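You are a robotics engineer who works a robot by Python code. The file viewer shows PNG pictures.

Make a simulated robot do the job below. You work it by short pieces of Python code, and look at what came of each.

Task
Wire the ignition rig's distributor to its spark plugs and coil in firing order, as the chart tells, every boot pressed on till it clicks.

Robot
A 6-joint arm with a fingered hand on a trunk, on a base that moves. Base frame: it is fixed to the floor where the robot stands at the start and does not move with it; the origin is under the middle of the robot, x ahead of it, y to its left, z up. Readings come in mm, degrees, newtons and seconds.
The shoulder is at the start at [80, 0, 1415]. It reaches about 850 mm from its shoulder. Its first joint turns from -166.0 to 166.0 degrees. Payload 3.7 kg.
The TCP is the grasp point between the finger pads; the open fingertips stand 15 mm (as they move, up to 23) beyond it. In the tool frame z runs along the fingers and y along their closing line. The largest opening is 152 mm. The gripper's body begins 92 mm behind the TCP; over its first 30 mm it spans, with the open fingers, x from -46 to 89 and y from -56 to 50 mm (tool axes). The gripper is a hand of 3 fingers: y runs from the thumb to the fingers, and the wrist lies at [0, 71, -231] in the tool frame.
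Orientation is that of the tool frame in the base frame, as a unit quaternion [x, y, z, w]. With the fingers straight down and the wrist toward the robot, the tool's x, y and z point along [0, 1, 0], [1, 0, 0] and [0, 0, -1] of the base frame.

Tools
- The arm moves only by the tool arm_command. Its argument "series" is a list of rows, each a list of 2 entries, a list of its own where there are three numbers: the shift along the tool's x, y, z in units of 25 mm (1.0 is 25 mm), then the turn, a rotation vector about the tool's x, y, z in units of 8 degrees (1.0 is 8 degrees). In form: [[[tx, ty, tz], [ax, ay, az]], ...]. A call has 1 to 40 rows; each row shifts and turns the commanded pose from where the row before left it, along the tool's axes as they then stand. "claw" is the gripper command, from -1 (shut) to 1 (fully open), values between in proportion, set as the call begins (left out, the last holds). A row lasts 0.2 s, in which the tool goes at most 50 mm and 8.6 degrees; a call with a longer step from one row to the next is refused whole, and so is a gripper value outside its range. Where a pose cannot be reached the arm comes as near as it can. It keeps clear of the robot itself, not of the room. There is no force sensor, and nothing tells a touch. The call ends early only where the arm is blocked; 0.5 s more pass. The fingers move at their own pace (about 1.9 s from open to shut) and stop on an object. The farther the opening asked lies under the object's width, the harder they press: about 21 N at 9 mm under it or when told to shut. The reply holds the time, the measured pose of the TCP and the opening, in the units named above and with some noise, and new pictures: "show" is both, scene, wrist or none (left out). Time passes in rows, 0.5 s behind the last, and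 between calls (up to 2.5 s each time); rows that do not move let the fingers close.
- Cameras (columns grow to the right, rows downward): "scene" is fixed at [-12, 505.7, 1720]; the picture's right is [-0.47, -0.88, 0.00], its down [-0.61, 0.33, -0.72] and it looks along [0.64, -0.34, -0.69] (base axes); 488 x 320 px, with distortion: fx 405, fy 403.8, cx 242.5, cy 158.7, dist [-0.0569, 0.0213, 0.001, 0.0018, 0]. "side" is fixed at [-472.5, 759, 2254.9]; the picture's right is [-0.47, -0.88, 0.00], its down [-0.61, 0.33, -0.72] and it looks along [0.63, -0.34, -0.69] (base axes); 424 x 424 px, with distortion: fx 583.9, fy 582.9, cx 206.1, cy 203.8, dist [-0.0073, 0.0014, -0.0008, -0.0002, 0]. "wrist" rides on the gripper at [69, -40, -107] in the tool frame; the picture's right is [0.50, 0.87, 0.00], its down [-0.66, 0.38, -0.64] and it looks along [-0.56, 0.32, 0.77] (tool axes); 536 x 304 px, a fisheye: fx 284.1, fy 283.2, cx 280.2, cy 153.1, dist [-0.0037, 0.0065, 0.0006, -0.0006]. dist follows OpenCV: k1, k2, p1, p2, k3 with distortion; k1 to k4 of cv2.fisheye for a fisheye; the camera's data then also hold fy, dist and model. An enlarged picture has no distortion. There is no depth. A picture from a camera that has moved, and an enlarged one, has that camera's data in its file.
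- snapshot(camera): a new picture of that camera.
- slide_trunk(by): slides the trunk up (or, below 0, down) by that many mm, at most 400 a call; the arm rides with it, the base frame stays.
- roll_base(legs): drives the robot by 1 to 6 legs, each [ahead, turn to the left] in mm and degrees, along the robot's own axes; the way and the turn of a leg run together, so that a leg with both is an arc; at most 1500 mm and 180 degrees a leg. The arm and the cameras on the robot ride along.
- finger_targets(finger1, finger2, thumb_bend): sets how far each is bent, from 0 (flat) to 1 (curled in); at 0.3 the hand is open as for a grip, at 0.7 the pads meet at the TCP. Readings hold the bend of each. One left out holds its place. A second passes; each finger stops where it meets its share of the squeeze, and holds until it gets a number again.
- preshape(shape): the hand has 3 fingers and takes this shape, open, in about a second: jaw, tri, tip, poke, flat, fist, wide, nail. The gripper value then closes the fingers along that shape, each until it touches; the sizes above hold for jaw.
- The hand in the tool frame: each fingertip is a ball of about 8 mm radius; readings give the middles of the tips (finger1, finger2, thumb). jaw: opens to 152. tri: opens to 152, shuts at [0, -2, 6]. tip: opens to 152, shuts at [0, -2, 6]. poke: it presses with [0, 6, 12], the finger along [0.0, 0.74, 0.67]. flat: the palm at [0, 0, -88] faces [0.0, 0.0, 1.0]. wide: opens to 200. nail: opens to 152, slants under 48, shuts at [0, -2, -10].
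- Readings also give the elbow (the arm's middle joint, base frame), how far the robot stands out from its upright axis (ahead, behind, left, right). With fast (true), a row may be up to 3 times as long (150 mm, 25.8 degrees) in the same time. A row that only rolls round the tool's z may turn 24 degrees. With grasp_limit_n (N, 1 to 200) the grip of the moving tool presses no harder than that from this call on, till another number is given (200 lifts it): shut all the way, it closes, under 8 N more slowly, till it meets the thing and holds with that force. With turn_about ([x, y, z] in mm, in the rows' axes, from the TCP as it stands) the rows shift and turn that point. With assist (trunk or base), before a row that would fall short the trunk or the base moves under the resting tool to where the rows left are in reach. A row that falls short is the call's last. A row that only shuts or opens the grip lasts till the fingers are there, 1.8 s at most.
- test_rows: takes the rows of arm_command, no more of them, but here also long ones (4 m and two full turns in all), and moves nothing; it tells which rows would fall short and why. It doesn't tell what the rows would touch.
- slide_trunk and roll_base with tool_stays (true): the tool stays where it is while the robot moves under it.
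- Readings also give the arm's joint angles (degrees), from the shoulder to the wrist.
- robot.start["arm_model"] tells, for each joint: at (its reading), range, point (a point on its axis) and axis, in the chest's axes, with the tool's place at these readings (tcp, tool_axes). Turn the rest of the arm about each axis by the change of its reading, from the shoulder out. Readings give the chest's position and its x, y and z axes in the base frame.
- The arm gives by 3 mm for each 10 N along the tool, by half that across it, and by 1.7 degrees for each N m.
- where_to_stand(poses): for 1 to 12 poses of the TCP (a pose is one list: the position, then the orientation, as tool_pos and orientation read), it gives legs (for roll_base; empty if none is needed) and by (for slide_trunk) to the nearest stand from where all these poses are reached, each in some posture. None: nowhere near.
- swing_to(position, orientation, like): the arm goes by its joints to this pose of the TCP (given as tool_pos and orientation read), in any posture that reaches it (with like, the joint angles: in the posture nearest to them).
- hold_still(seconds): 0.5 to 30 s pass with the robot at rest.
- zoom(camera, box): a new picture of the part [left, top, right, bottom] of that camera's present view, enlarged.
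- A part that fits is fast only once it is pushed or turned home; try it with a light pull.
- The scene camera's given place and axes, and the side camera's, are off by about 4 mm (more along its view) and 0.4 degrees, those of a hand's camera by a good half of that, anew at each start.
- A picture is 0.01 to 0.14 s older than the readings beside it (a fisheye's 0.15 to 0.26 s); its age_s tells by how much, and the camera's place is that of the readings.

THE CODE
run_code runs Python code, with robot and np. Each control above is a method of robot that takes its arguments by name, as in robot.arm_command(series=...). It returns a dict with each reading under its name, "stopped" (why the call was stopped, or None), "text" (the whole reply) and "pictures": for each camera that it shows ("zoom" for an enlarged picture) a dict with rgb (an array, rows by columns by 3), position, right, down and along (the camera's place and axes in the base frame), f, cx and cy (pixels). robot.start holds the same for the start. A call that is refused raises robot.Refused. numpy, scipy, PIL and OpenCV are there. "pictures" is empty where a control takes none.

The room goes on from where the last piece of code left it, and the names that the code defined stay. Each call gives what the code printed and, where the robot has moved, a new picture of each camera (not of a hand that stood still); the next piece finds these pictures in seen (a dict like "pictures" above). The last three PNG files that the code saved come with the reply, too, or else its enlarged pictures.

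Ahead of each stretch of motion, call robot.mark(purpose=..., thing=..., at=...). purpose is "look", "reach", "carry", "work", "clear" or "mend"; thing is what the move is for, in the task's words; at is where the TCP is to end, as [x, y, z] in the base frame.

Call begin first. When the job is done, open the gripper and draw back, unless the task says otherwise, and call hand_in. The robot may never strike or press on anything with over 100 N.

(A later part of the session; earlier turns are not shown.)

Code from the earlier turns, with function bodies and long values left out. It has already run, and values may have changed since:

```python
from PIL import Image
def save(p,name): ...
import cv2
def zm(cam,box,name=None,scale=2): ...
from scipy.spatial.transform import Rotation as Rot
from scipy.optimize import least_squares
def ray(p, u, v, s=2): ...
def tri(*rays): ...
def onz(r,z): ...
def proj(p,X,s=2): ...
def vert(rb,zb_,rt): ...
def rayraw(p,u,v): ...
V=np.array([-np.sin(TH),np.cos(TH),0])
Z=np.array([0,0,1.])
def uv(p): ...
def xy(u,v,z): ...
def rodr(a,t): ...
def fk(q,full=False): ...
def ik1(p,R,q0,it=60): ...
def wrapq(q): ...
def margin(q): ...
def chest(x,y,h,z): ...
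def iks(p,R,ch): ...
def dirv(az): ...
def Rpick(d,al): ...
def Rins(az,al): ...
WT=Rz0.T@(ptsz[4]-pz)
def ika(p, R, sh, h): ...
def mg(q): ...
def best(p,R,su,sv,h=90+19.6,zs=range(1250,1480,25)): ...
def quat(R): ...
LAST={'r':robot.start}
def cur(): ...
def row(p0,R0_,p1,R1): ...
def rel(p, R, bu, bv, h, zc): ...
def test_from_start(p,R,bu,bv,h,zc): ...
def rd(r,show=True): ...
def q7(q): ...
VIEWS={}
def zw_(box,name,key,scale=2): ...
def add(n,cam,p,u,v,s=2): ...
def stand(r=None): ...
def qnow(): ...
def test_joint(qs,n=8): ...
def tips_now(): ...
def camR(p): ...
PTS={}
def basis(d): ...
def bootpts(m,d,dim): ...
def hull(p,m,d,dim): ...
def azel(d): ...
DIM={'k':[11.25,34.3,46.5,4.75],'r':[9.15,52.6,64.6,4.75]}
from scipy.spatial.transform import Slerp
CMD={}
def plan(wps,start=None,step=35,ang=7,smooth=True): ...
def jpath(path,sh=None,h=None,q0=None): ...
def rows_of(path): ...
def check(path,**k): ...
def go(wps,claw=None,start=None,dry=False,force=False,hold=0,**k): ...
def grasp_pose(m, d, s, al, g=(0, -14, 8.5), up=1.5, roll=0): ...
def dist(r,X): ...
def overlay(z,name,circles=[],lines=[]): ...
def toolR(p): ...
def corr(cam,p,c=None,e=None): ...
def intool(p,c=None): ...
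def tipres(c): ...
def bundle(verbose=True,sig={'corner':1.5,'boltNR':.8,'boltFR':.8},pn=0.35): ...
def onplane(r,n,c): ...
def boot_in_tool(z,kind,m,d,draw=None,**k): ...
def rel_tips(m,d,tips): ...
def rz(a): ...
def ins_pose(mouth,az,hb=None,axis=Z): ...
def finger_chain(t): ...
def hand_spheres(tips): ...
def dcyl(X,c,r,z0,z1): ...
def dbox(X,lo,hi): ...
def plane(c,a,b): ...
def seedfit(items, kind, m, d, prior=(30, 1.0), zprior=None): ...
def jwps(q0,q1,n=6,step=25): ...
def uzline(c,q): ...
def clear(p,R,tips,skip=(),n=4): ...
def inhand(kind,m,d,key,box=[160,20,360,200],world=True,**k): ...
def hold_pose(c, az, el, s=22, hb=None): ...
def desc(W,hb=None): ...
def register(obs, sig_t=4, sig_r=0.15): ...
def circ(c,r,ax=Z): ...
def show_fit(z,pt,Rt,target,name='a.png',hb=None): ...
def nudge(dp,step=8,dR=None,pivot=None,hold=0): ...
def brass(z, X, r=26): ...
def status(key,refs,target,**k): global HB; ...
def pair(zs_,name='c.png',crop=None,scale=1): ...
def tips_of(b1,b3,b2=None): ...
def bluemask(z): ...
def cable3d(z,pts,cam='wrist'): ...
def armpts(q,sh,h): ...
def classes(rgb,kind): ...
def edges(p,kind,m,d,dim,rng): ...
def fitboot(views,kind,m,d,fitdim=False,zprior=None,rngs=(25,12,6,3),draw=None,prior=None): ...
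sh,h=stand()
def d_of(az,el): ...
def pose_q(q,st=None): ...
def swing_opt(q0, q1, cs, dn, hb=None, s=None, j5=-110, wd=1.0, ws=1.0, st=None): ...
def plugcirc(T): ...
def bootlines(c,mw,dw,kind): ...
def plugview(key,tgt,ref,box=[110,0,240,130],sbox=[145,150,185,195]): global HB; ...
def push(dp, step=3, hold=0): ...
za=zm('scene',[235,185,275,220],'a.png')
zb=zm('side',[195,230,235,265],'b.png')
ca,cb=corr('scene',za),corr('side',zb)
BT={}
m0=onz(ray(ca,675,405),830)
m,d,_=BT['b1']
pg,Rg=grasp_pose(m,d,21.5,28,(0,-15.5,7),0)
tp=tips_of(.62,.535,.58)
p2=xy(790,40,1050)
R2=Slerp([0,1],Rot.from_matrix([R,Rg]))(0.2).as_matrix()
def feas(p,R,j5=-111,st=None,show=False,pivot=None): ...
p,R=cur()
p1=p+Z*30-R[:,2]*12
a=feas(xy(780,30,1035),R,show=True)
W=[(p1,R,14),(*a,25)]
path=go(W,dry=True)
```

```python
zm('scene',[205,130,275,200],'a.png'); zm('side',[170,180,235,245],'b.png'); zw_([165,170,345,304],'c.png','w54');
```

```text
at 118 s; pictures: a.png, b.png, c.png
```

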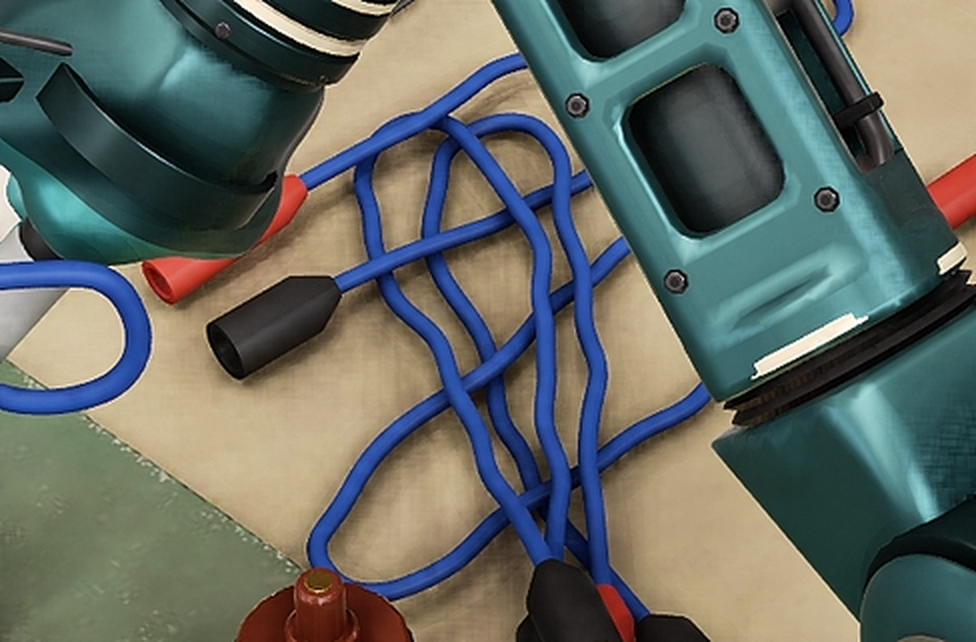

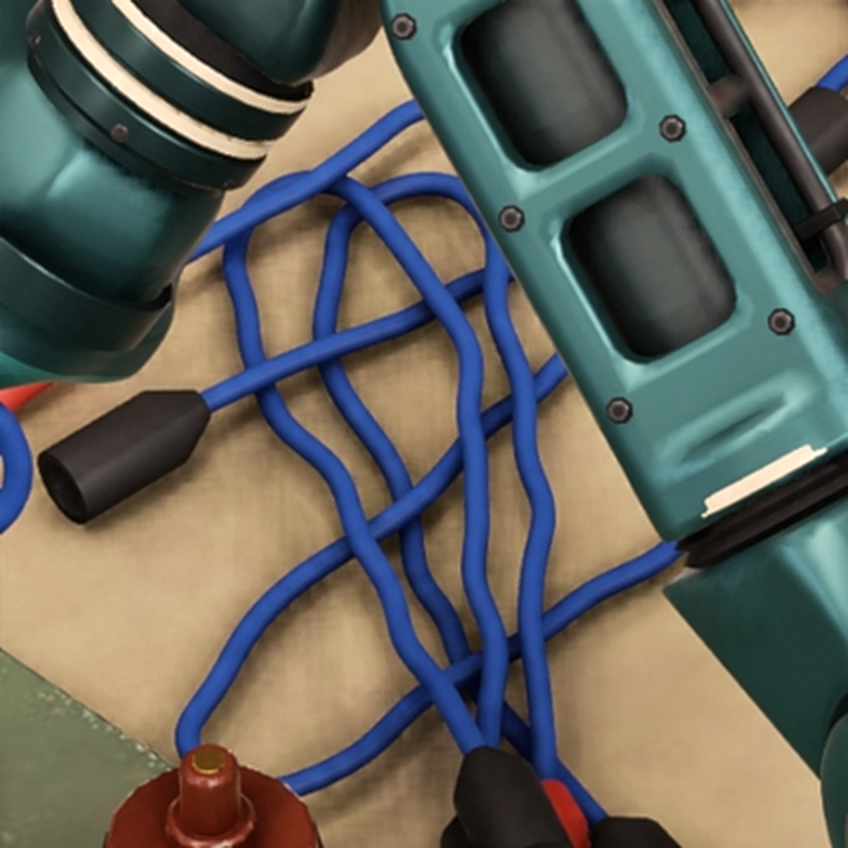

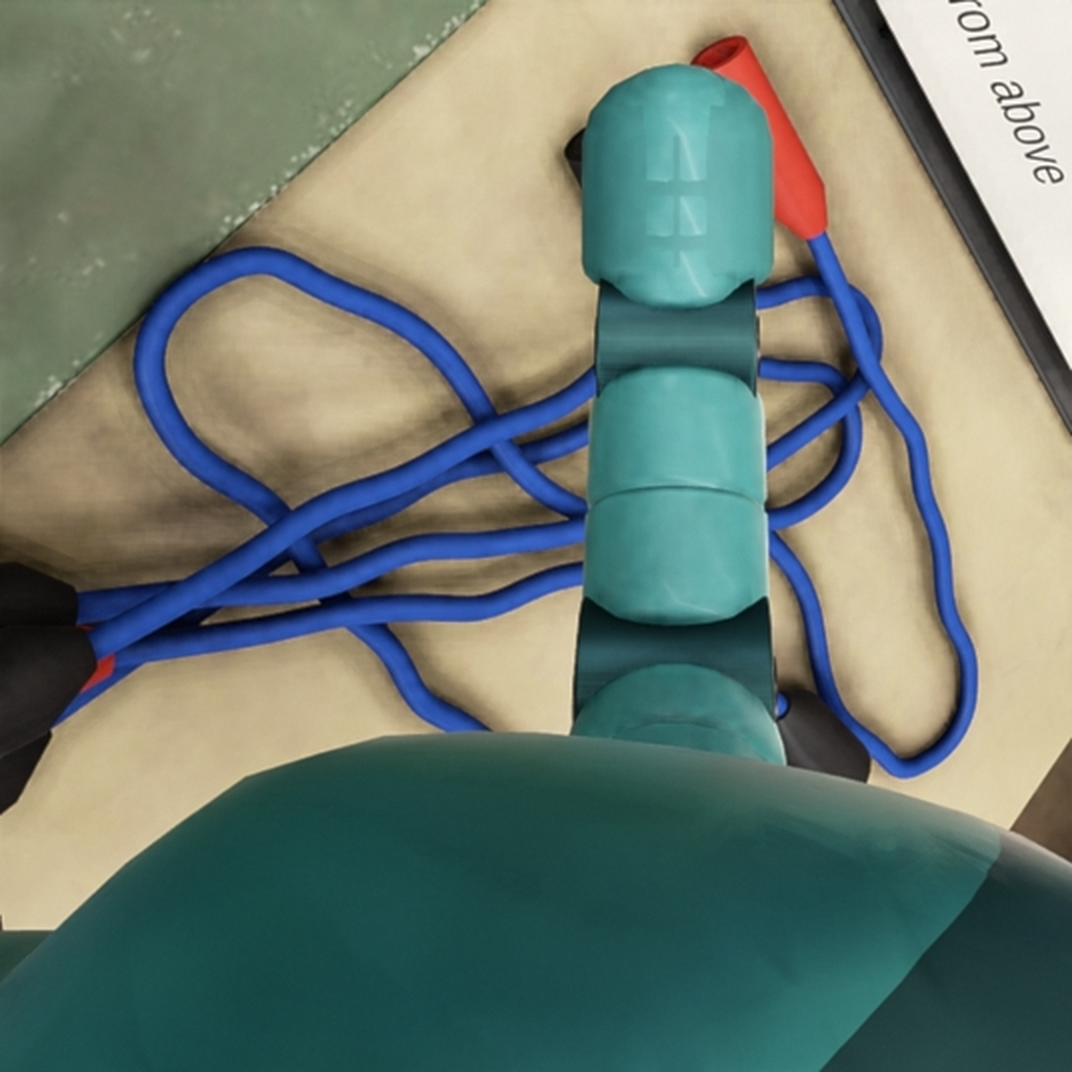

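```python
p,R=cur()
m,d,_=BT['b1']; pg,Rg=grasp_pose(m,d,21.5,30,(0,-15.5,7),0)
pp,Rp=feas(pg+Z*42,Rg,show=True)
q0=qnow(); q1=ika(pp,Rp,sh,h)[0]
W=jwps(q0,q1,6,30)
for w in W: print(uv(w[0]).round(),azel(w[1][:,2]),clear(w[0],w[1],LAST['r']['fingertips'],n=2))
path=go(W,dry=True)
```

```text
feas [ 123.   37.   40.   43. -111.  110.] turned 6.8 z (149.6, -48.0)
[784.  -5. 985.] (2.9, -58.9) {'chart': 49.0, 'block': 59.8}
[774. -38. 942.] (1.2, -73.1) {'block': 46.2, 'chart': 49.0}
[752. -66. 911.] (34.1, -86.7) {'chart': 49.0, 'can': 62.6}
[722. -86. 892.] (152.0, -77.4) {'table': 54.1, 'board': 55.5}
[688. -99. 886.] (152.8, -62.8) {'table': 44.1, 'board': 49.7}
[ 652. -105.  893.] (149.6, -48.1) {'table': 48.4, 'can': 52.0}
rows 16 nan 0 min [ 101.    9.   40.   43. -111.   55.] max [ 123.   36.  120.   43. -111.  110.] end [ 123.   36.   40.   43. -111.  110.] maxstep 6.0
at 118 s; pictures: scene, wrist, side
```

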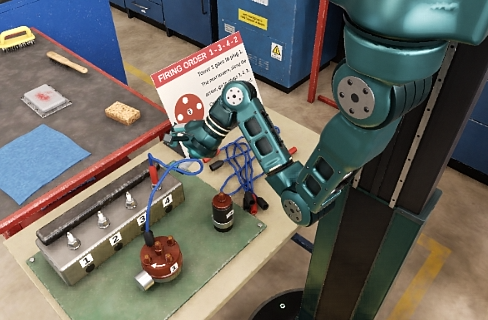

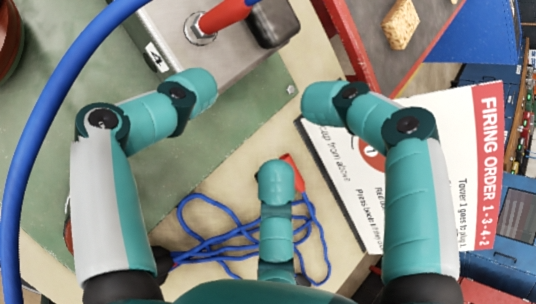

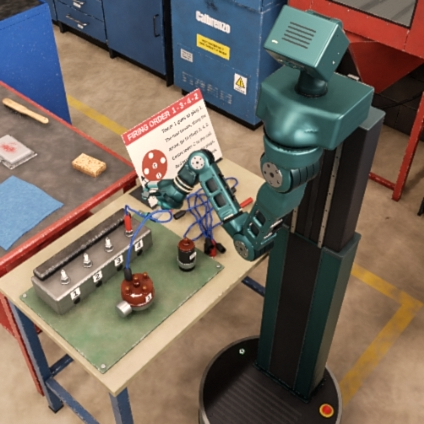

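```python
robot.mark(purpose='reach',thing='coil lead, black boot',at=pg.round().tolist())
go(W)
rd(robot.finger_targets(finger1=0.688,finger2=0.688,thumb_bend=0.53))
z=zw_([170,20,350,200],None,'w55')
m,d,info=fitboot([corr('wrist',z)],'k',*BT['b1'][:2],rngs=(14,8,5,3),draw=['a.png'],prior=(4,0.15))
print(uv(m),azel(d),info)
zw_([170,20,350,200],'b.png','w55'); za2=zm('scene',[225,175,285,225],'c.png')
```

```text
rows 16 nan 0 min [ 101.    9.   40.   43. -111.   55.] max [ 123.   36.  120.   43. -111.  110.] end [ 123.   36.   40.   43. -111.  110.] maxstep 6.0
t 121.6 stop None pos [650.4, 118.9, 895.0] uv [ 652.6 -106.2  895. ] q [122.8, 36.5, 0.0, 40.6, 43.4, -111.2, 110.3] bend [0.62, 0.57, 0.53] tips [[19.8, 11.1, 5.8], [-28.0, 16.3, 6.5], [-0.4, -39.9, 5.9]] w 40.6 chest [347.6, 39.6, 1413.6] base [348.9, 37.2, 111.5]
   err uv [0.25, -1.39, 1.74] rot(tool) [0.05, 0.09, 0.19]
t 122.4 stop None pos [650.4, 118.9, 894.9] uv [ 652.6 -106.2  894.9] q [122.8, 36.5, 0.0, 40.7, 43.4, -111.2, 110.3] bend [0.68, 0.66, 0.53] tips [[11.3, 5.8, 6.3], [-13.6, 7.7, 7.0], [-0.4, -39.9, 5.9]] w 32.9 chest [347.6, 39.5, 1413.6] base [348.9, 37.2, 111.5]
[639.3 -81.2 852.5] (-8.8, -5.2) {'n': [(19, 2)], 'med': 0.34, 'dim': array([11.2, 34.3, 46.5,  4.8])}
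at 122 s; pictures: scene, wrist, side, a.png, b.png, c.png
```

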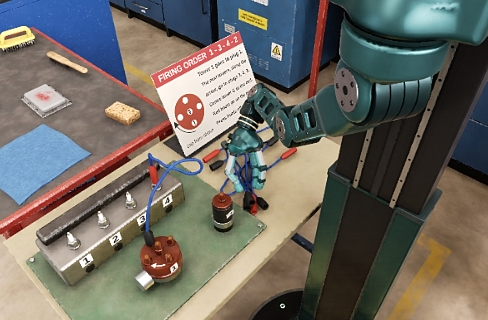

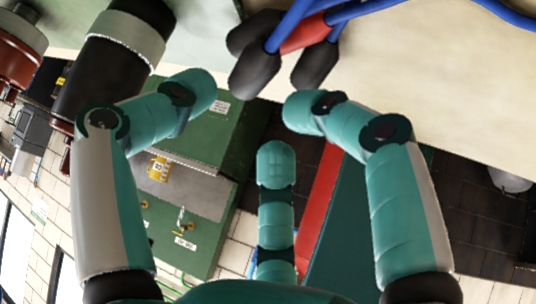

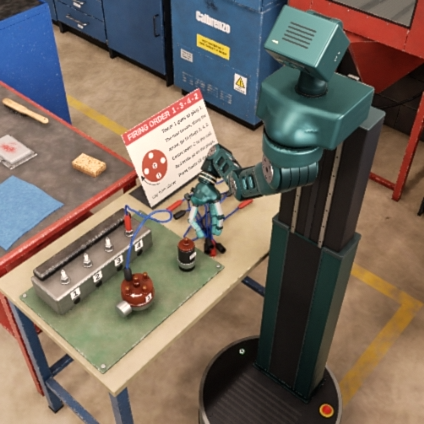

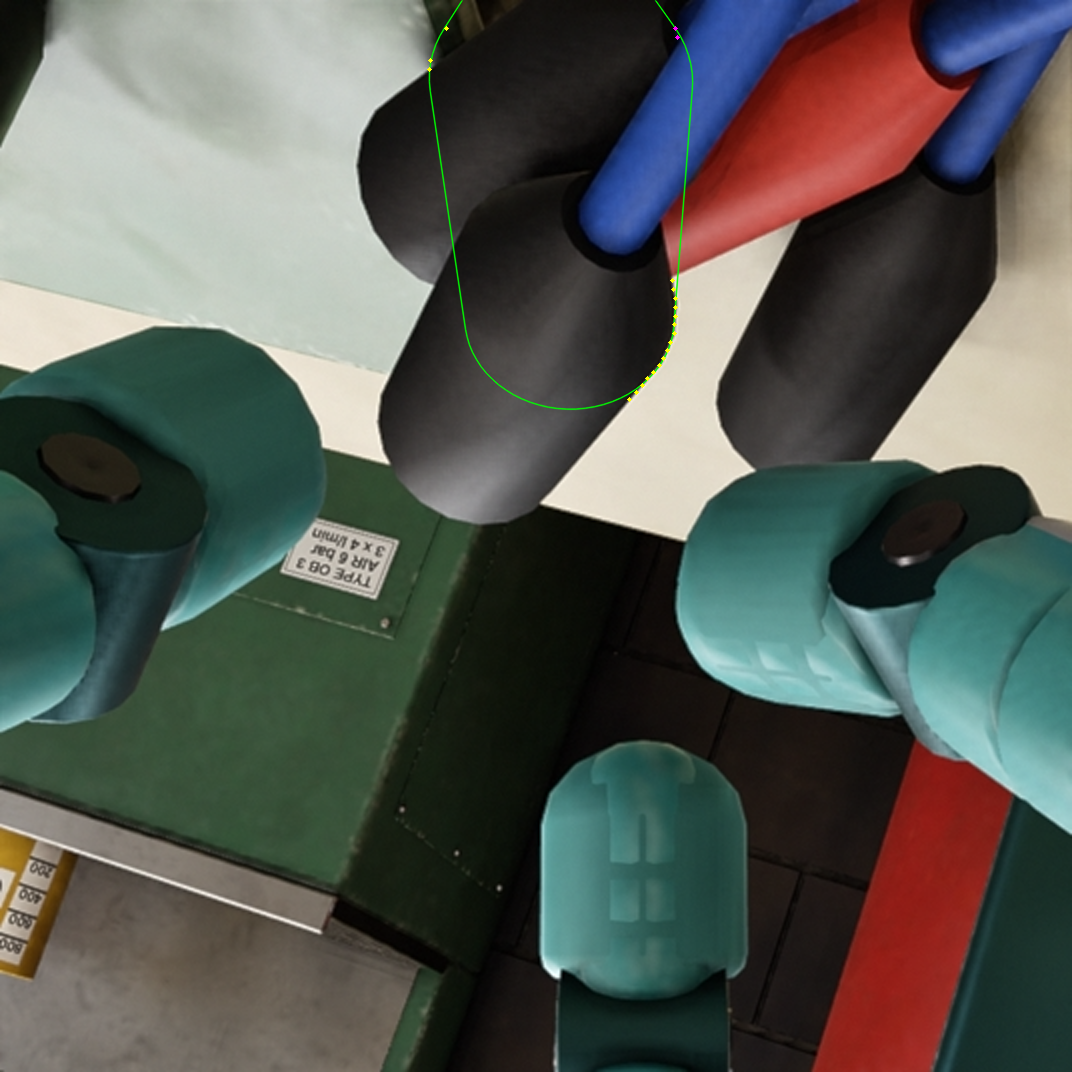

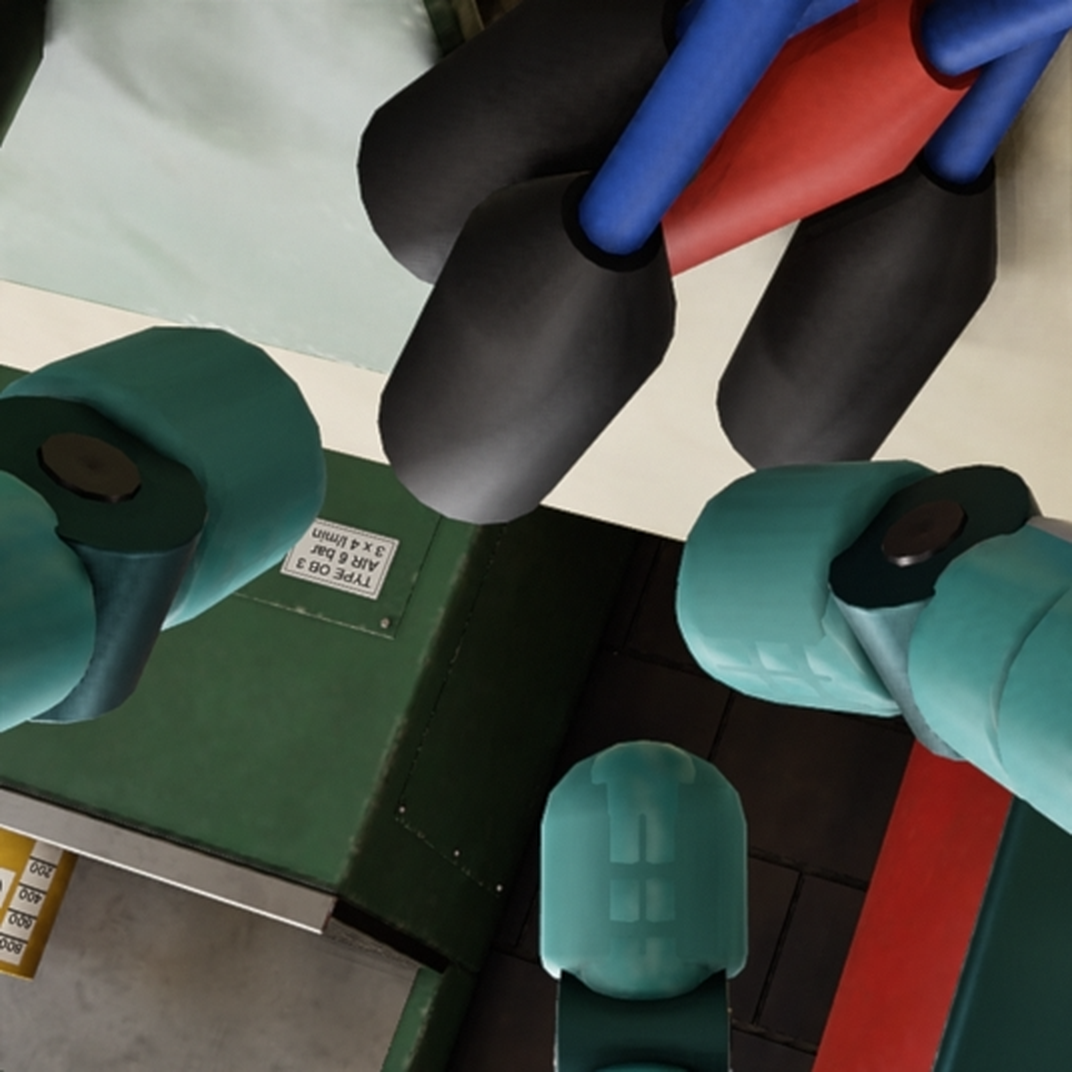

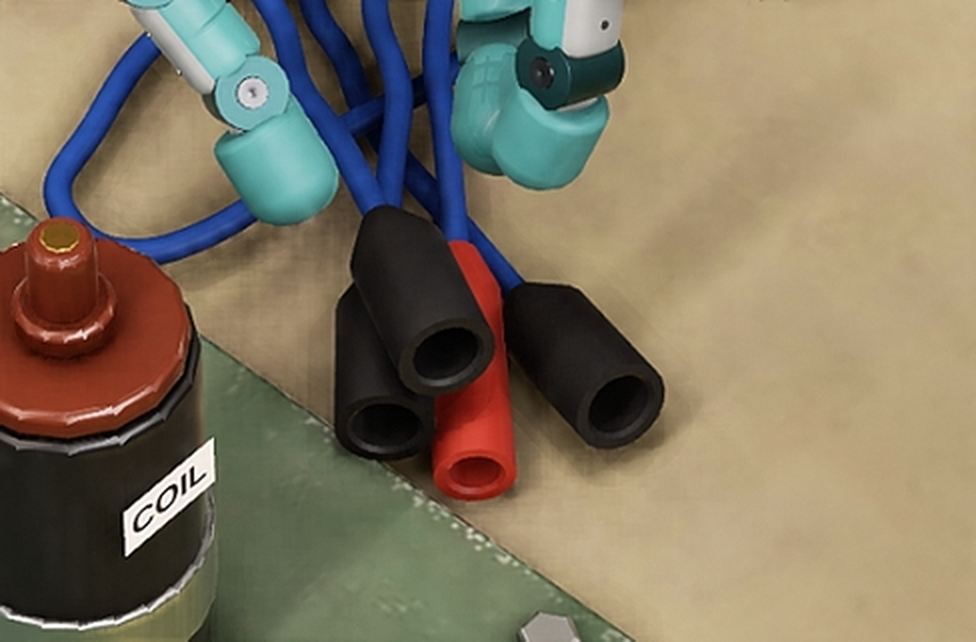

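```python
cw=corr('wrist',VIEWS['w55'])
S={'b1':('k',[(cw,[(430,290),(385,385),(379,425),(400,480),(445,515),(490,524),(535,508),(600,435),(665,355),(675,310),(665,235),(470,215),(510,185),(570,172)],(615,220),None),
 (ca,[(292,205),(305,135),(420,145),(470,250),(495,315),(420,381),(362,350),(325,272)],None,(428,325)),(cb,[(207,290),(220,228),(340,240),(385,340),(413,400),(335,472),(280,440)],None,(345,415))]),
 'b2':('k',[(cw,[(520,5),(440,62),(378,110),(358,165),(372,225),(420,276)],None,None),(ca,[(270,260),(270,350),(269,425),(335,473),(408,440)],None,(340,425)),(cb,[(186,350),(184,450),(186,520),(250,569),(325,530)],None,(256,520))]),
 'dr':('r',[(cw,[(675,274),(800,218),(905,172),(790,42),(850,8)],(962,30),None),(ca,[(409,490),(468,532),(527,494),(515,330),(504,225),(470,170)],None,(468,494)),(cb,[(327,590),(385,628),(445,590),(436,440),(425,325),(390,268)],None,(386,588))]),
 'dk':('k',[(cw,[(800,222),(760,305),(722,385),(722,425),(750,465),(875,455),(935,372),(996,275),(996,190)],(957,158),None),(ca,[(513,315),(570,385),(618,432),(665,456),(735,400)],None,(675,403)),(cb,[(430,410),(490,475),(538,530),(580,552),(659,475),(600,395)],None,(595,490))])}
def drawfit(c,items,name):
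    im=cv2.resize(np.asarray(c['rgb']).astype(np.uint8),None,fx=2,fy=2,interpolation=cv2.INTER_CUBIC)
    for kind,m,d in items: cv2.polylines(im,[np.round((hull(c,m,d,DIM[kind])[0]*2+0.5)*8).astype(np.int32)],True,(0,255,0),1,cv2.LINE_AA,3)
    Image.fromarray(im).save(name)
for k,(kind,it) in S.items():
    BT[k]=seedfit(it,kind,*BT[k][:2]); print(k,uv(BT[k][0]),azel(BT[k][1]),BT[k][2])
    w=seedfit(it[:1],kind,*BT[k][:2],prior=(3,0.2)); print('   wrist only',uv(w[0]),azel(w[1]),w[2])
L=[(S[k][0],*BT[k][:2]) for k in S]
drawfit(cw,L,'a.png'); drawfit(ca,L,'b.png')
```

```text
b1 [629.2 -70.2 862.6] (-30.4, -4.0) 3.48
   wrist only [625.5 -69.6 862. ] (-29.7, -6.3) 0.42
b2 [638.5 -61.3 838.9] (-46.9, 7.5) 3.18
   wrist only [636.5 -61.5 838.3] (-44.1, 9.3) 0.36
dr [619.  -66.4 834.1] (-49.2, -3.7) 4.16
   wrist only [611.6 -61.1 832.5] (-58.5, -16.4) 2.47
dk [ 605.  -100.6  837.9] (-20.5, -8.9) 2.91
   wrist only [ 600.6 -100.6  837.8] (-20.1, -12.8) 0.51
at 122 s; pictures: a.png, b.png
```

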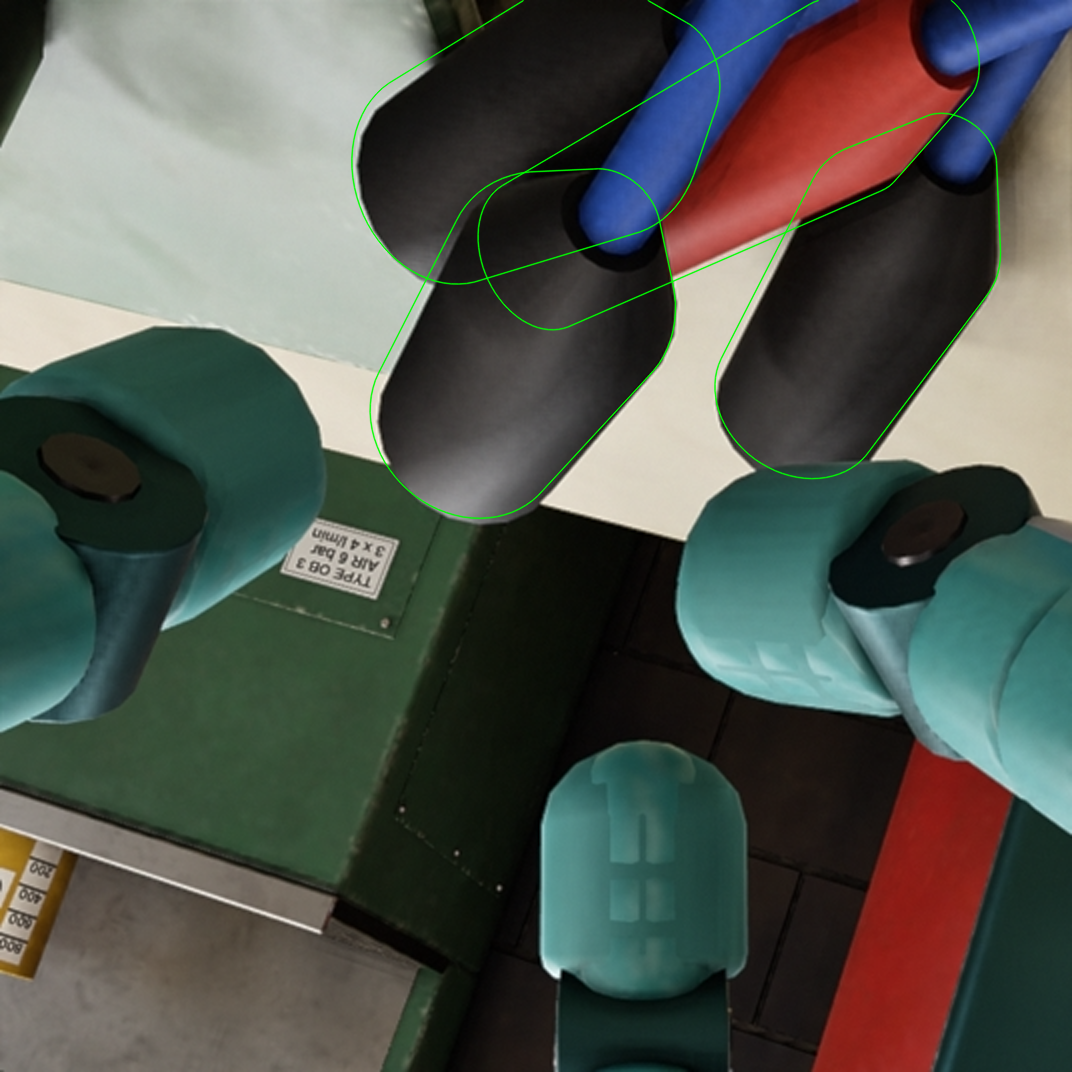

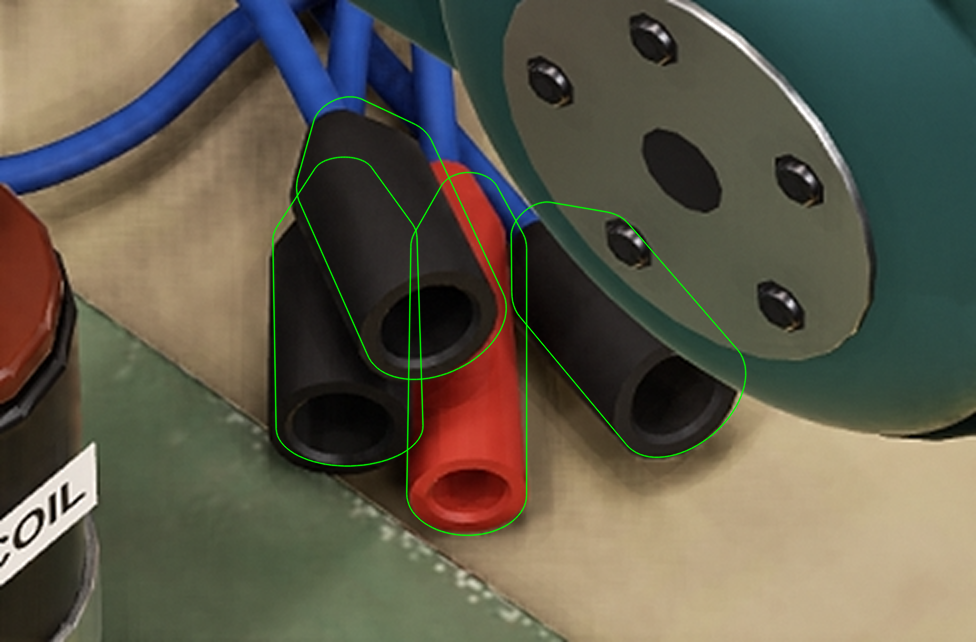

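```python
b1=seedfit(S['b1'][1][:1],'k',*BT['b1'][:2],prior=(6,0.3))[:2]; print(uv(b1[0]),azel(b1[1]))
sft=b1[0]-BT['b1'][0]
def dboot(p,R,tips,m,d,kind):
    X,r=hand_spheres(tips); X=p+X@R.T; s=np.clip((X-m)@d,0,DIM[kind][1]+3); return round(float((np.linalg.norm(X-m-np.outer(s,d),axis=1)-r-DIM[kind][0]).min()),1)
tp=tips_of(.688,.53)
for al in (30,34):
    pg,Rg=grasp_pose(*b1,22,al,(0,-15,7.5),0); q=ika(pg,Rg,sh,h)
    print(al,uv(pg),q[0].round(),{k:dboot(pg,Rg,tp,BT[k][0]+sft*0.7,BT[k][1],S[k][0]) for k in ('b2','dr','dk')},clear(pg,Rg,tp,n=2))
pg,Rg=grasp_pose(*b1,22,32,(0,-15,7.5),0)
p,R=cur(); print(R.T@(pg-p))
a=pg-Rg[:,2]*14+Z*5+Rg[:,1]*2.5
path=go([(a,Rg,14),(pg,Rg,8)],dry=True)
print([dboot(x,y,tp,*b1,'k') for x,y in path])
```

```text
[625.2 -69.5 861.9] (-29.8, -6.5)
30 [640.6 -95.6 865.4] [ 122.   29.   51.   43. -110.  107.] {'b2': 6.5, 'dr': 6.3, 'dk': 4.6} {'table': 26.8, 'board': 27.6}
34 [641.  -95.8 865.1] [ 122.   34.   39.   42. -108.  105.] {'b2': 6.1, 'dr': 5.4, 'dk': 3.7} {'table': 25.9, 'board': 27.5}
[ 8.2 -3.2 32.4]
rows 4 nan 0 min [ 122.   31.   41.   43. -112.  106.] max [ 123.   36.   47.   43. -109.  110.] end [ 122.   31.   45.   43. -109.  106.] maxstep 5.0
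[16.9, 9.2, 4.4, 2.0, 1.4]
at 122 s; pictures: scene, wrist, side
```

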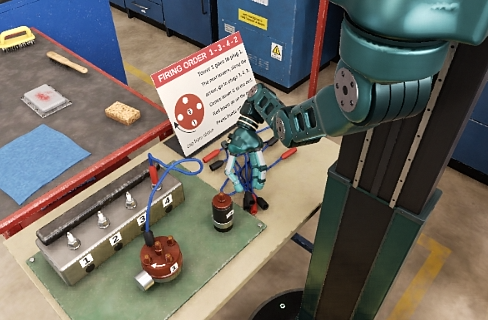

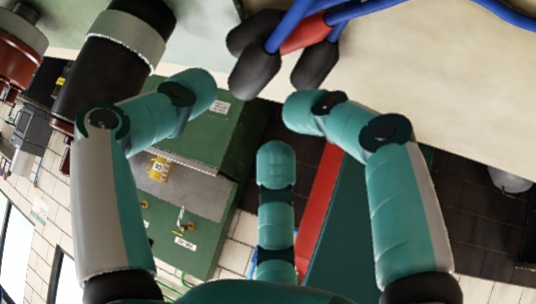

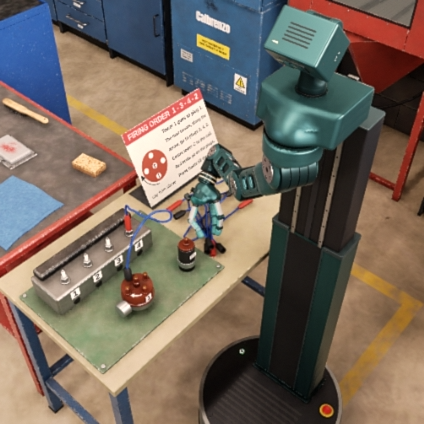

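```python
pg,Rg=grasp_pose(*b1,22,31,(0,-15.5,8.5),0)
a=pg-Rg[:,2]*14+Z*5+Rg[:,1]*2.5
go([(a,Rg,14),(pg,Rg,8)])
mt,dt=inhand('k',*b1,'w56',rngs=(10,6,3))
```

```text
rows 4 nan 0 min [ 122.   30.   41.   43. -112.  107.] max [ 123.   36.   50.   43. -110.  110.] end [ 122.   30.   48.   43. -110.  107.] maxstep 8.0
t 123.6 stop None pos [636.0, 124.3, 863.6] uv [640.8 -96.2 863.6] q [122.4, 30.6, 0.0, 46.7, 42.7, -109.0, 106.6] bend [0.68, 0.68, 0.53] tips [[11.3, 5.8, 6.3], [-10.8, 6.5, 5.9], [-0.4, -39.9, 5.9]] w 33.0 chest [347.5, 39.6, 1413.6] base [348.9, 37.2, 111.5]
   err uv [-0.12, 0.09, -2.54] rot(tool) [0.2, -0.15, 0.44]
tool mouth [-19.6 -16.1  20.9] dir [0.854, -0.009, -0.52] lean 31.3 yaw -0.6 [(64, 0)] 0.12 | world [624.5 -68.  859. ] (-29.8, -6.3)
tips (station, distance, depth) [[33.8, 22.5, 3.6], [15.2, 24.2, -8.2], [24.4, 23.7, -2.8]]
at 124 s; pictures: scene, wrist, side, a.png
```

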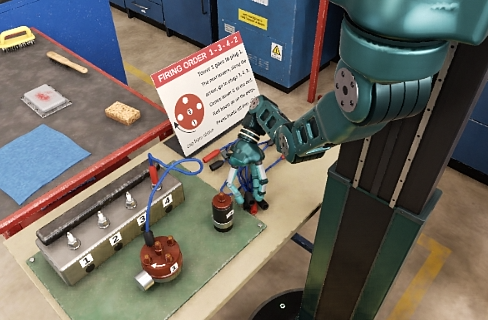

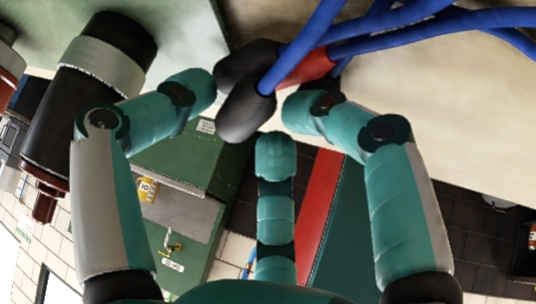

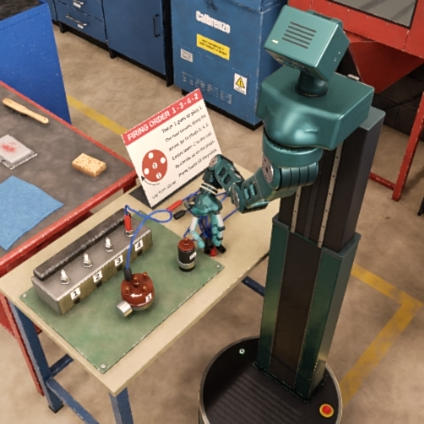

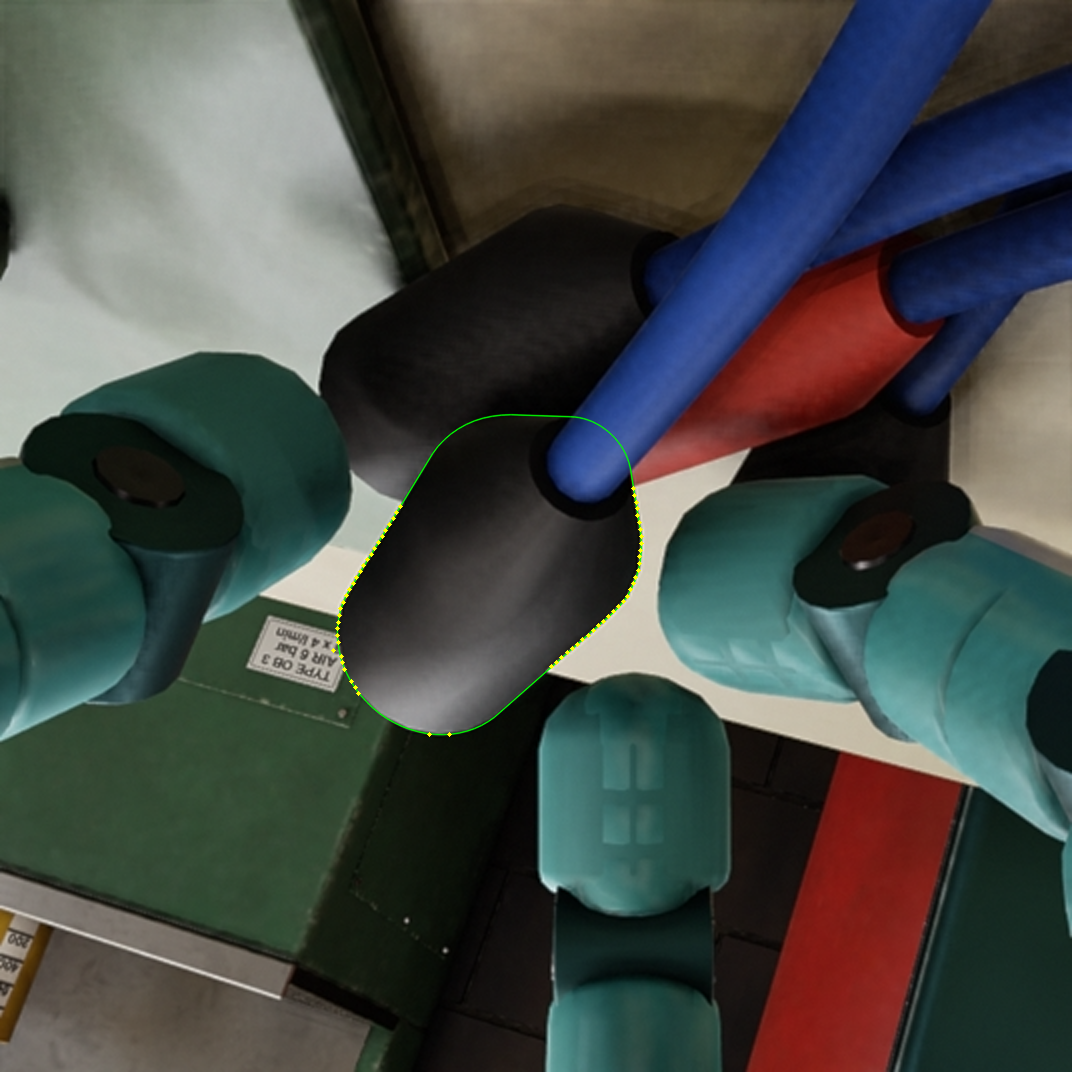

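```python
p,R=cur(); push(R@(-1.8*dt+np.array([0,-1.5,0.]))+(p-CMD['p'])*0,step=4)
mt,dt=inhand('k',mt+1.8*dt+[0,1.5,0],dt,'w57',world=False,rngs=(8,5,3))
rd(robot.finger_targets(thumb_bend=0.74))
mt2,dt2=inhand('k',np.array([mt[0],-8.7,mt[2]]),dt,'w58',world=False,rngs=(10,6,3)); HB={'m':mt2,'d':dt2,'kind':'k'}
```

```text
rows 1 nan 0 min [ 122.   30.   48.   43. -110.  107.] max [ 122.   30.   49.   43. -110.  107.] end [ 122.   30.   49.   43. -110.  107.] maxstep 1.0
t 124.2 stop None pos [633.9, 124.0, 864.4] uv [638.8 -95.8 864.4] q [122.3, 30.1, 0.0, 47.8, 42.9, -109.4, 107.0] bend [0.68, 0.68, 0.53] tips [[11.3, 5.8, 6.3], [-10.8, 6.5, 5.9], [-0.4, -39.9, 5.9]] w 33.0 chest [347.4, 39.6, 1413.6] base [348.9, 37.2, 111.5]
   err uv [-1.4, -1.67, -1.94] rot(tool) [0.17, -0.15, 0.33]
tool mouth [-18.7 -15.2  17.2] dir [0.854, -0.009, -0.521] lean 31.4 yaw -0.6 [(63, 0)] 0.16 | world [624.5 -70.  862.1] (-29.6, -6.3)
tips (station, distance, depth) [[31.1, 22.1, 6.3], [12.5, 22.5, -5.6], [21.7, 24.6, -0.2]]
t 125.4 stop None pos [633.8, 124.5, 864.3] uv [638.8 -95.3 864.3] q [122.3, 30.1, 0.0, 47.7, 42.9, -109.4, 107.1] bend [0.67, 0.65, 0.66] tips [[12.3, 6.3, 7.1], [-14.7, 8.4, 8.2], [0.7, -21.4, 8.5]] w 15.8 chest [347.6, 39.6, 1413.6] base [348.9, 37.2, 111.5]
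tool mouth [-17.   -8.8  18.5] dir [0.796, -0.016, -0.605] lean 37.3 yaw -1.2 [(12, 2)] 0.81 | world [621.9 -75.2 860. ] (-29.2, -0.3)
tips (station, distance, depth) [[30.0, 17.9, 8.7], [7.8, 18.7, -6.8], [20.4, 12.5, 2.8]]
at 125 s; pictures: scene, wrist, side, a.png
```

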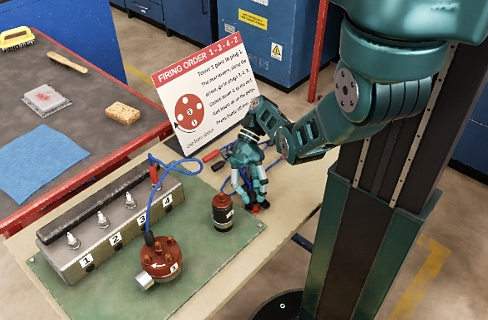

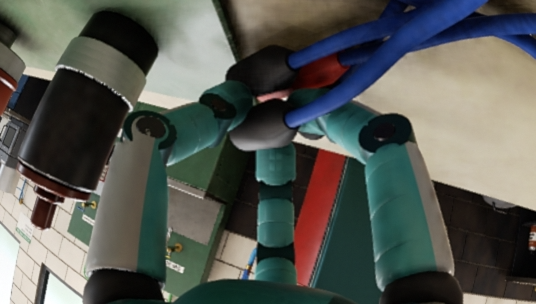

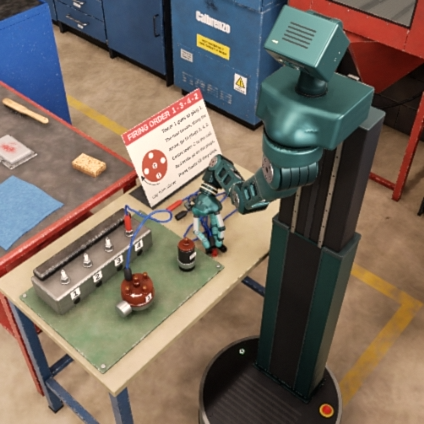

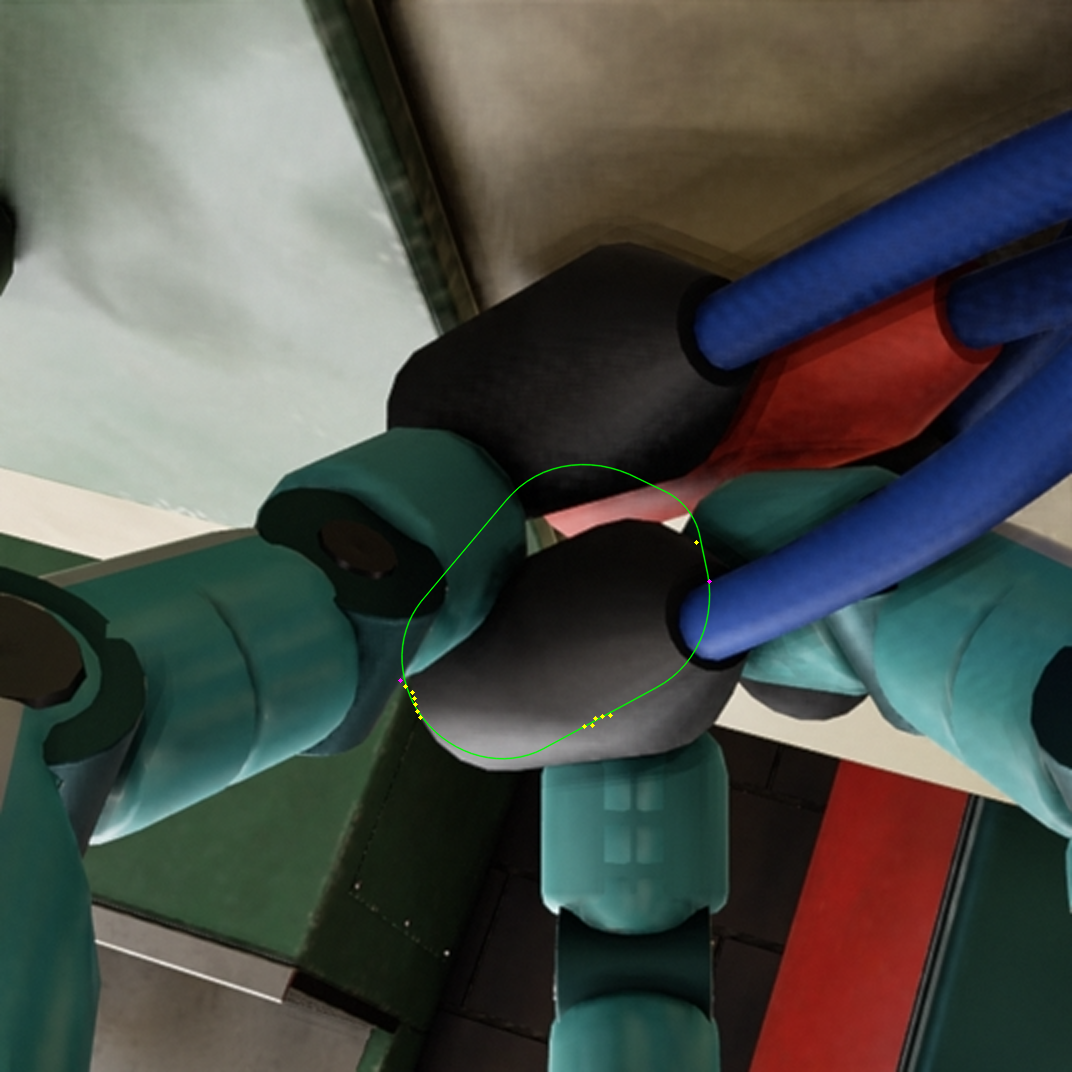

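```python
zt=intool(VIEWS['w58'])
m2,d2,e=seedfit([(zt,[(410,682),(432,735),(470,764),(510,770),(600,762),(680,748),(720,715),(742,675),(690,542),(640,520),(595,526),(540,553)],(715,612),None)],'k',np.array([-18,-10,16.]),dt,prior=(6,0.4))
print(m2,d2.round(3),e,np.degrees(np.arcsin(-d2[2])),np.degrees(np.arctan2(d2[1],d2[0])),rel_tips(m2,d2,LAST['r']['fingertips']))
drawfit(zt,[('k',m2,d2)],'a.png')
HB={'m':m2,'d':d2,'kind':'k'}
for az in (-30,-15,0,15,30):
    pi_,Ri=ins_pose(PTS['TC']-Z*21,az); q=ika(pi_,Ri,sh,h); q2=ika(pi_,Ri,sh+V*240,h); print(az,q[0].round() if q else None,q2[0].round() if q2 else None,clear(pi_,Ri,LAST['r']['fingertips'],skip=('TC',)))
```

```text
[-19.   -7.5  19. ] [ 0.8  0.1 -0.6] 0.71 39.22970985818673 10.299679209833576 [[33.3, 14.3, 10.8], [12.3, 15.4, -5.6], [19.7, 17.3, 4.5]]
-30 [ 32.  -3. 109. -36. -63. 155.] [ 91. -27. 128.  21. -50.  86.] {'T1': -1.8, 'T4': 7.9, 'T3': 9.7, 'T2': 11.1}
-15 [ 38. -10. 116. -19. -54. 134.] [111. -26. 128.  45. -69.  53.] {'T1': 3.1, 'T2': 7.7, 'T3': 8.0, 'T4': 9.5}
0 [ 48. -14. 120.   7. -51. 103.] [124. -20. 124.  54. -92.  37.] {'T2': 3.7, 'T4': 6.5, 'T3': 7.5, 'T1': 10.5}
15 [ 62. -15. 121.  33. -60.  72.] [ 130.  -12.  118.   58. -110.   27.] {'T2': 0.2, 'T4': 4.4, 'T3': 8.5, 'T1': 17.6}
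30 [ 74. -12. 118.  48. -78.  51.] [ 131.   -4.  110.   58. -123.   19.] {'T2': -2.4, 'T4': 3.4, 'T3': 9.8, 'T1': 15.9}
at 125 s; pictures: a.png
```

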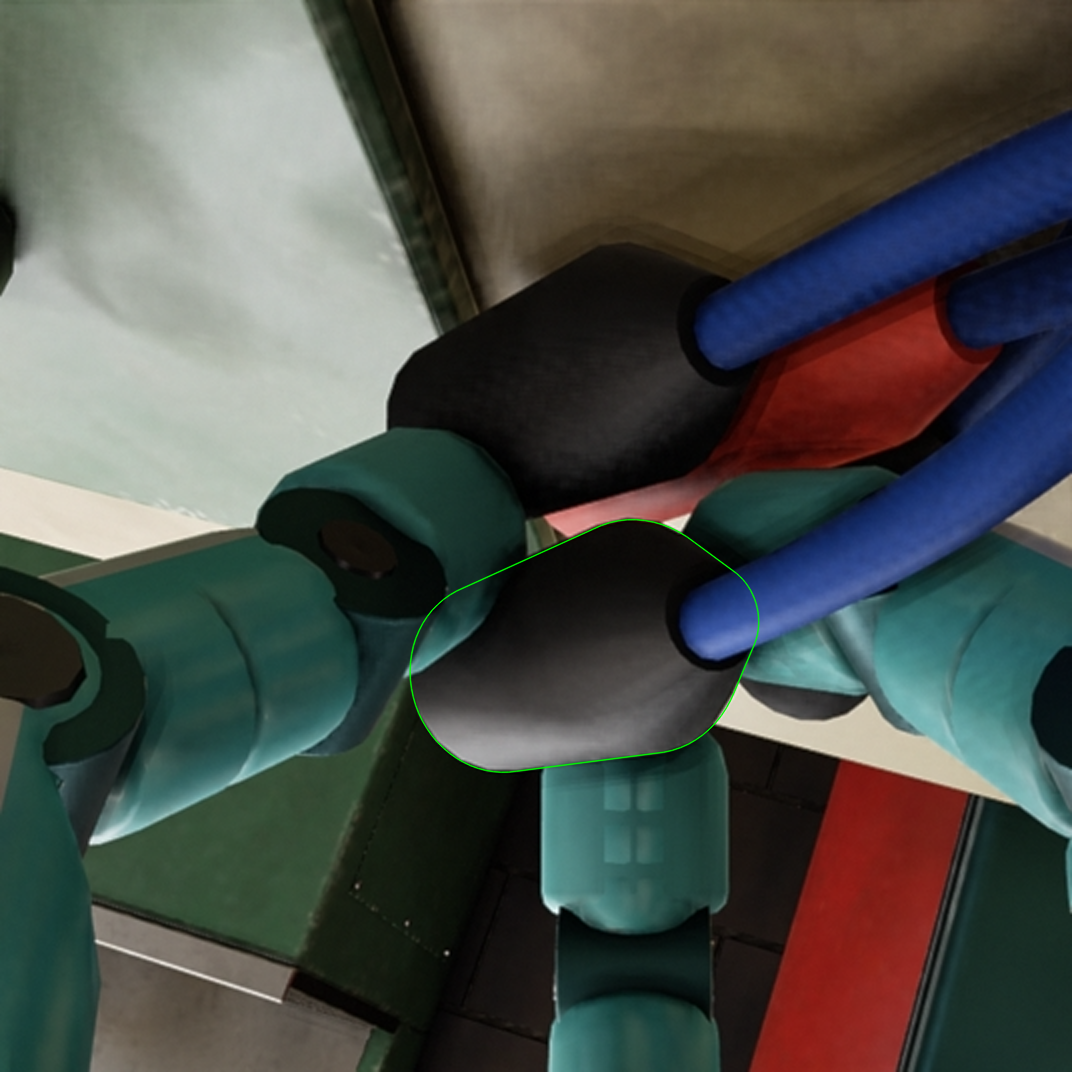

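```python
zq=corr('scene',zm('scene',[205,130,275,200],None))
for n,(a,b,zz) in dict(Uapex=(415,120,828),Uleft=(365,170,823),Uright=(450,125,832),xa=(378,268,824),ak_neck=(338,285,831),ak_mouth=(225,350,830),ar_neck=(302,187,829),ar_mouth=(158,282,828),xc1=(455,390,835),xc2=(515,505,845),b2xa=(520,207,840)).items():
    print(n,uv(onz(ray(zq,a,b),zz)).round())
p,R=cur(); print(uv(p+R@(HB['m']+46.5*HB['d'])),azel(R@HB['d']))
def chain(cs,dn,q0=None,hb=None,s=None,j5=-111,wd=1.0,ws=1.0,st=None,step=25,show=True,qend=None):
    # like swing_opt, but with a free end
    hb=hb or HB; s=s or (36 if hb['kind']=='r' else 22); n=len(cs); st=st or stand(); g=hb['m']+s*hb['d']; q0=qnow() if q0 is None else q0
    Q0=np.array([q0+((qend if qend is not None else q0)-q0)*t for t in np.linspace(0,1,n+1)[1:]])
    def res(x):
        Q=x.reshape(n,6); o=[]
        for q,c,d in zip(Q,cs,dn):
            p,R=pose_q(q,st); o+=[(p+R@g-c)/2,(R@hb['d']-d)*10*wd,[max(0,j5-q[4]),max(0,q[4]-50),max(0,abs(q[5])-165),max(0,q[2]-142),max(0,q[0]-125),max(0,22-q[2]),max(0,abs(q[3])-150)]]
        A=np.vstack([q0,Q]); o.append(np.diff(A,2,axis=0).ravel()/15*ws); o.append(np.diff(A,axis=0).ravel()/20*ws)
        return np.concatenate(o)
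    Q=least_squares(res,Q0.ravel()).x.reshape(n,6); W=[]
    for q in Q:
        p,R=pose_q(q,st); W.append((p,R,step))
        if show: print(q.round(),uv(p+R@g).round(),azel(R@hb['d']),'z',azel(R[:,2]),'wrist',uv(p+R@WT).round(),list(clear(p,R,LAST['r']['fingertips'],n=1).items()))
    return W,Q
```

```text
Uapex [ 869. -242.  828.]
Uleft [ 868. -214.  823.]
Uright [ 854. -245.  832.]
xa [ 828. -179.  824.]
ak_neck [ 827. -159.  831.]
ak_mouth [ 834. -111.  830.]
ar_neck [ 873. -188.  829.]
ar_mouth [ 877. -120.  828.]
xc1 [ 760. -146.  835.]
xc2 [ 703. -114.  845.]
b2xa [ 800. -223.  840.]
[ 656.2 -104.1  862.5] (-38.1, 2.1)
at 125 s; pictures: 371_zoom.png
```

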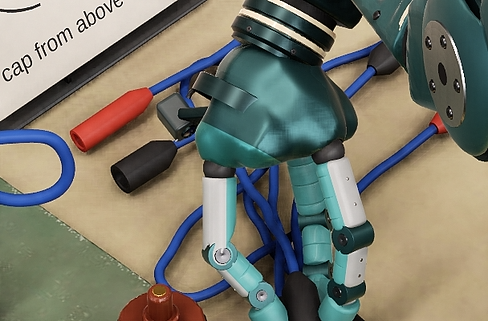

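```python
cs=[xy(645,-85,885),xy(668,-68,915),xy(715,-45,945),xy(775,-30,965),xy(832,-25,975)]
dn=[d_of(-38,-3),d_of(-42,-10),d_of(-50,-18),d_of(-62,-24),d_of(-76,-28)]
W,Q=chain(cs,dn)
path=go(W,dry=True); print([list(clear(a,b,LAST['r']['fingertips'],n=1).items())[0] for a,b in path])
```

```text
[ 124.   35.   39.   47. -111.  107.] [645. -85. 885.] (-39.3, -3.7) z (143.8, -47.0) wrist [ 737. -244. 1050.] [('table', 44.7)]
[ 124.   40.   31.   56. -110.  109.] [668. -68. 915.] (-43.3, -9.1) z (132.6, -41.5) wrist [ 744. -257. 1055.] [('can', 40.3)]
[ 125.   43.   25.   69. -104.  112.] [715. -45. 945.] (-52.9, -14.1) z (115.8, -35.6) wrist [ 746. -264. 1055.] [('can', 45.2)]
[125.  43.  22.  82. -94. 114.] [775. -30. 965.] (-66.3, -19.1) z (97.5, -29.2) wrist [ 741. -261. 1046.] [('chart', 51.9)]
[124.  41.  22.  94. -82. 114.] [832. -25. 975.] (-80.0, -24.1) z (82.1, -23.6) wrist [ 737. -246. 1032.] [('chart', 28.3)]
rows 10 nan 0 min [ 123.   30.   19.   43. -111.  107.] max [125.  44.  48.  94. -82. 114.] end [124.  41.  22.  94. -82. 114.] maxstep 11.0
[('table', 23.5), ('table', 43.3), ('can', 43.5), ('can', 40.7), ('can', 43.8), ('can', 45.7), ('can', 55.5), ('chart', 58.8), ('chart', 47.9), ('chart', 37.8), ('chart', 28.3)]
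at 125 s; pictures: scene, wrist, side
```

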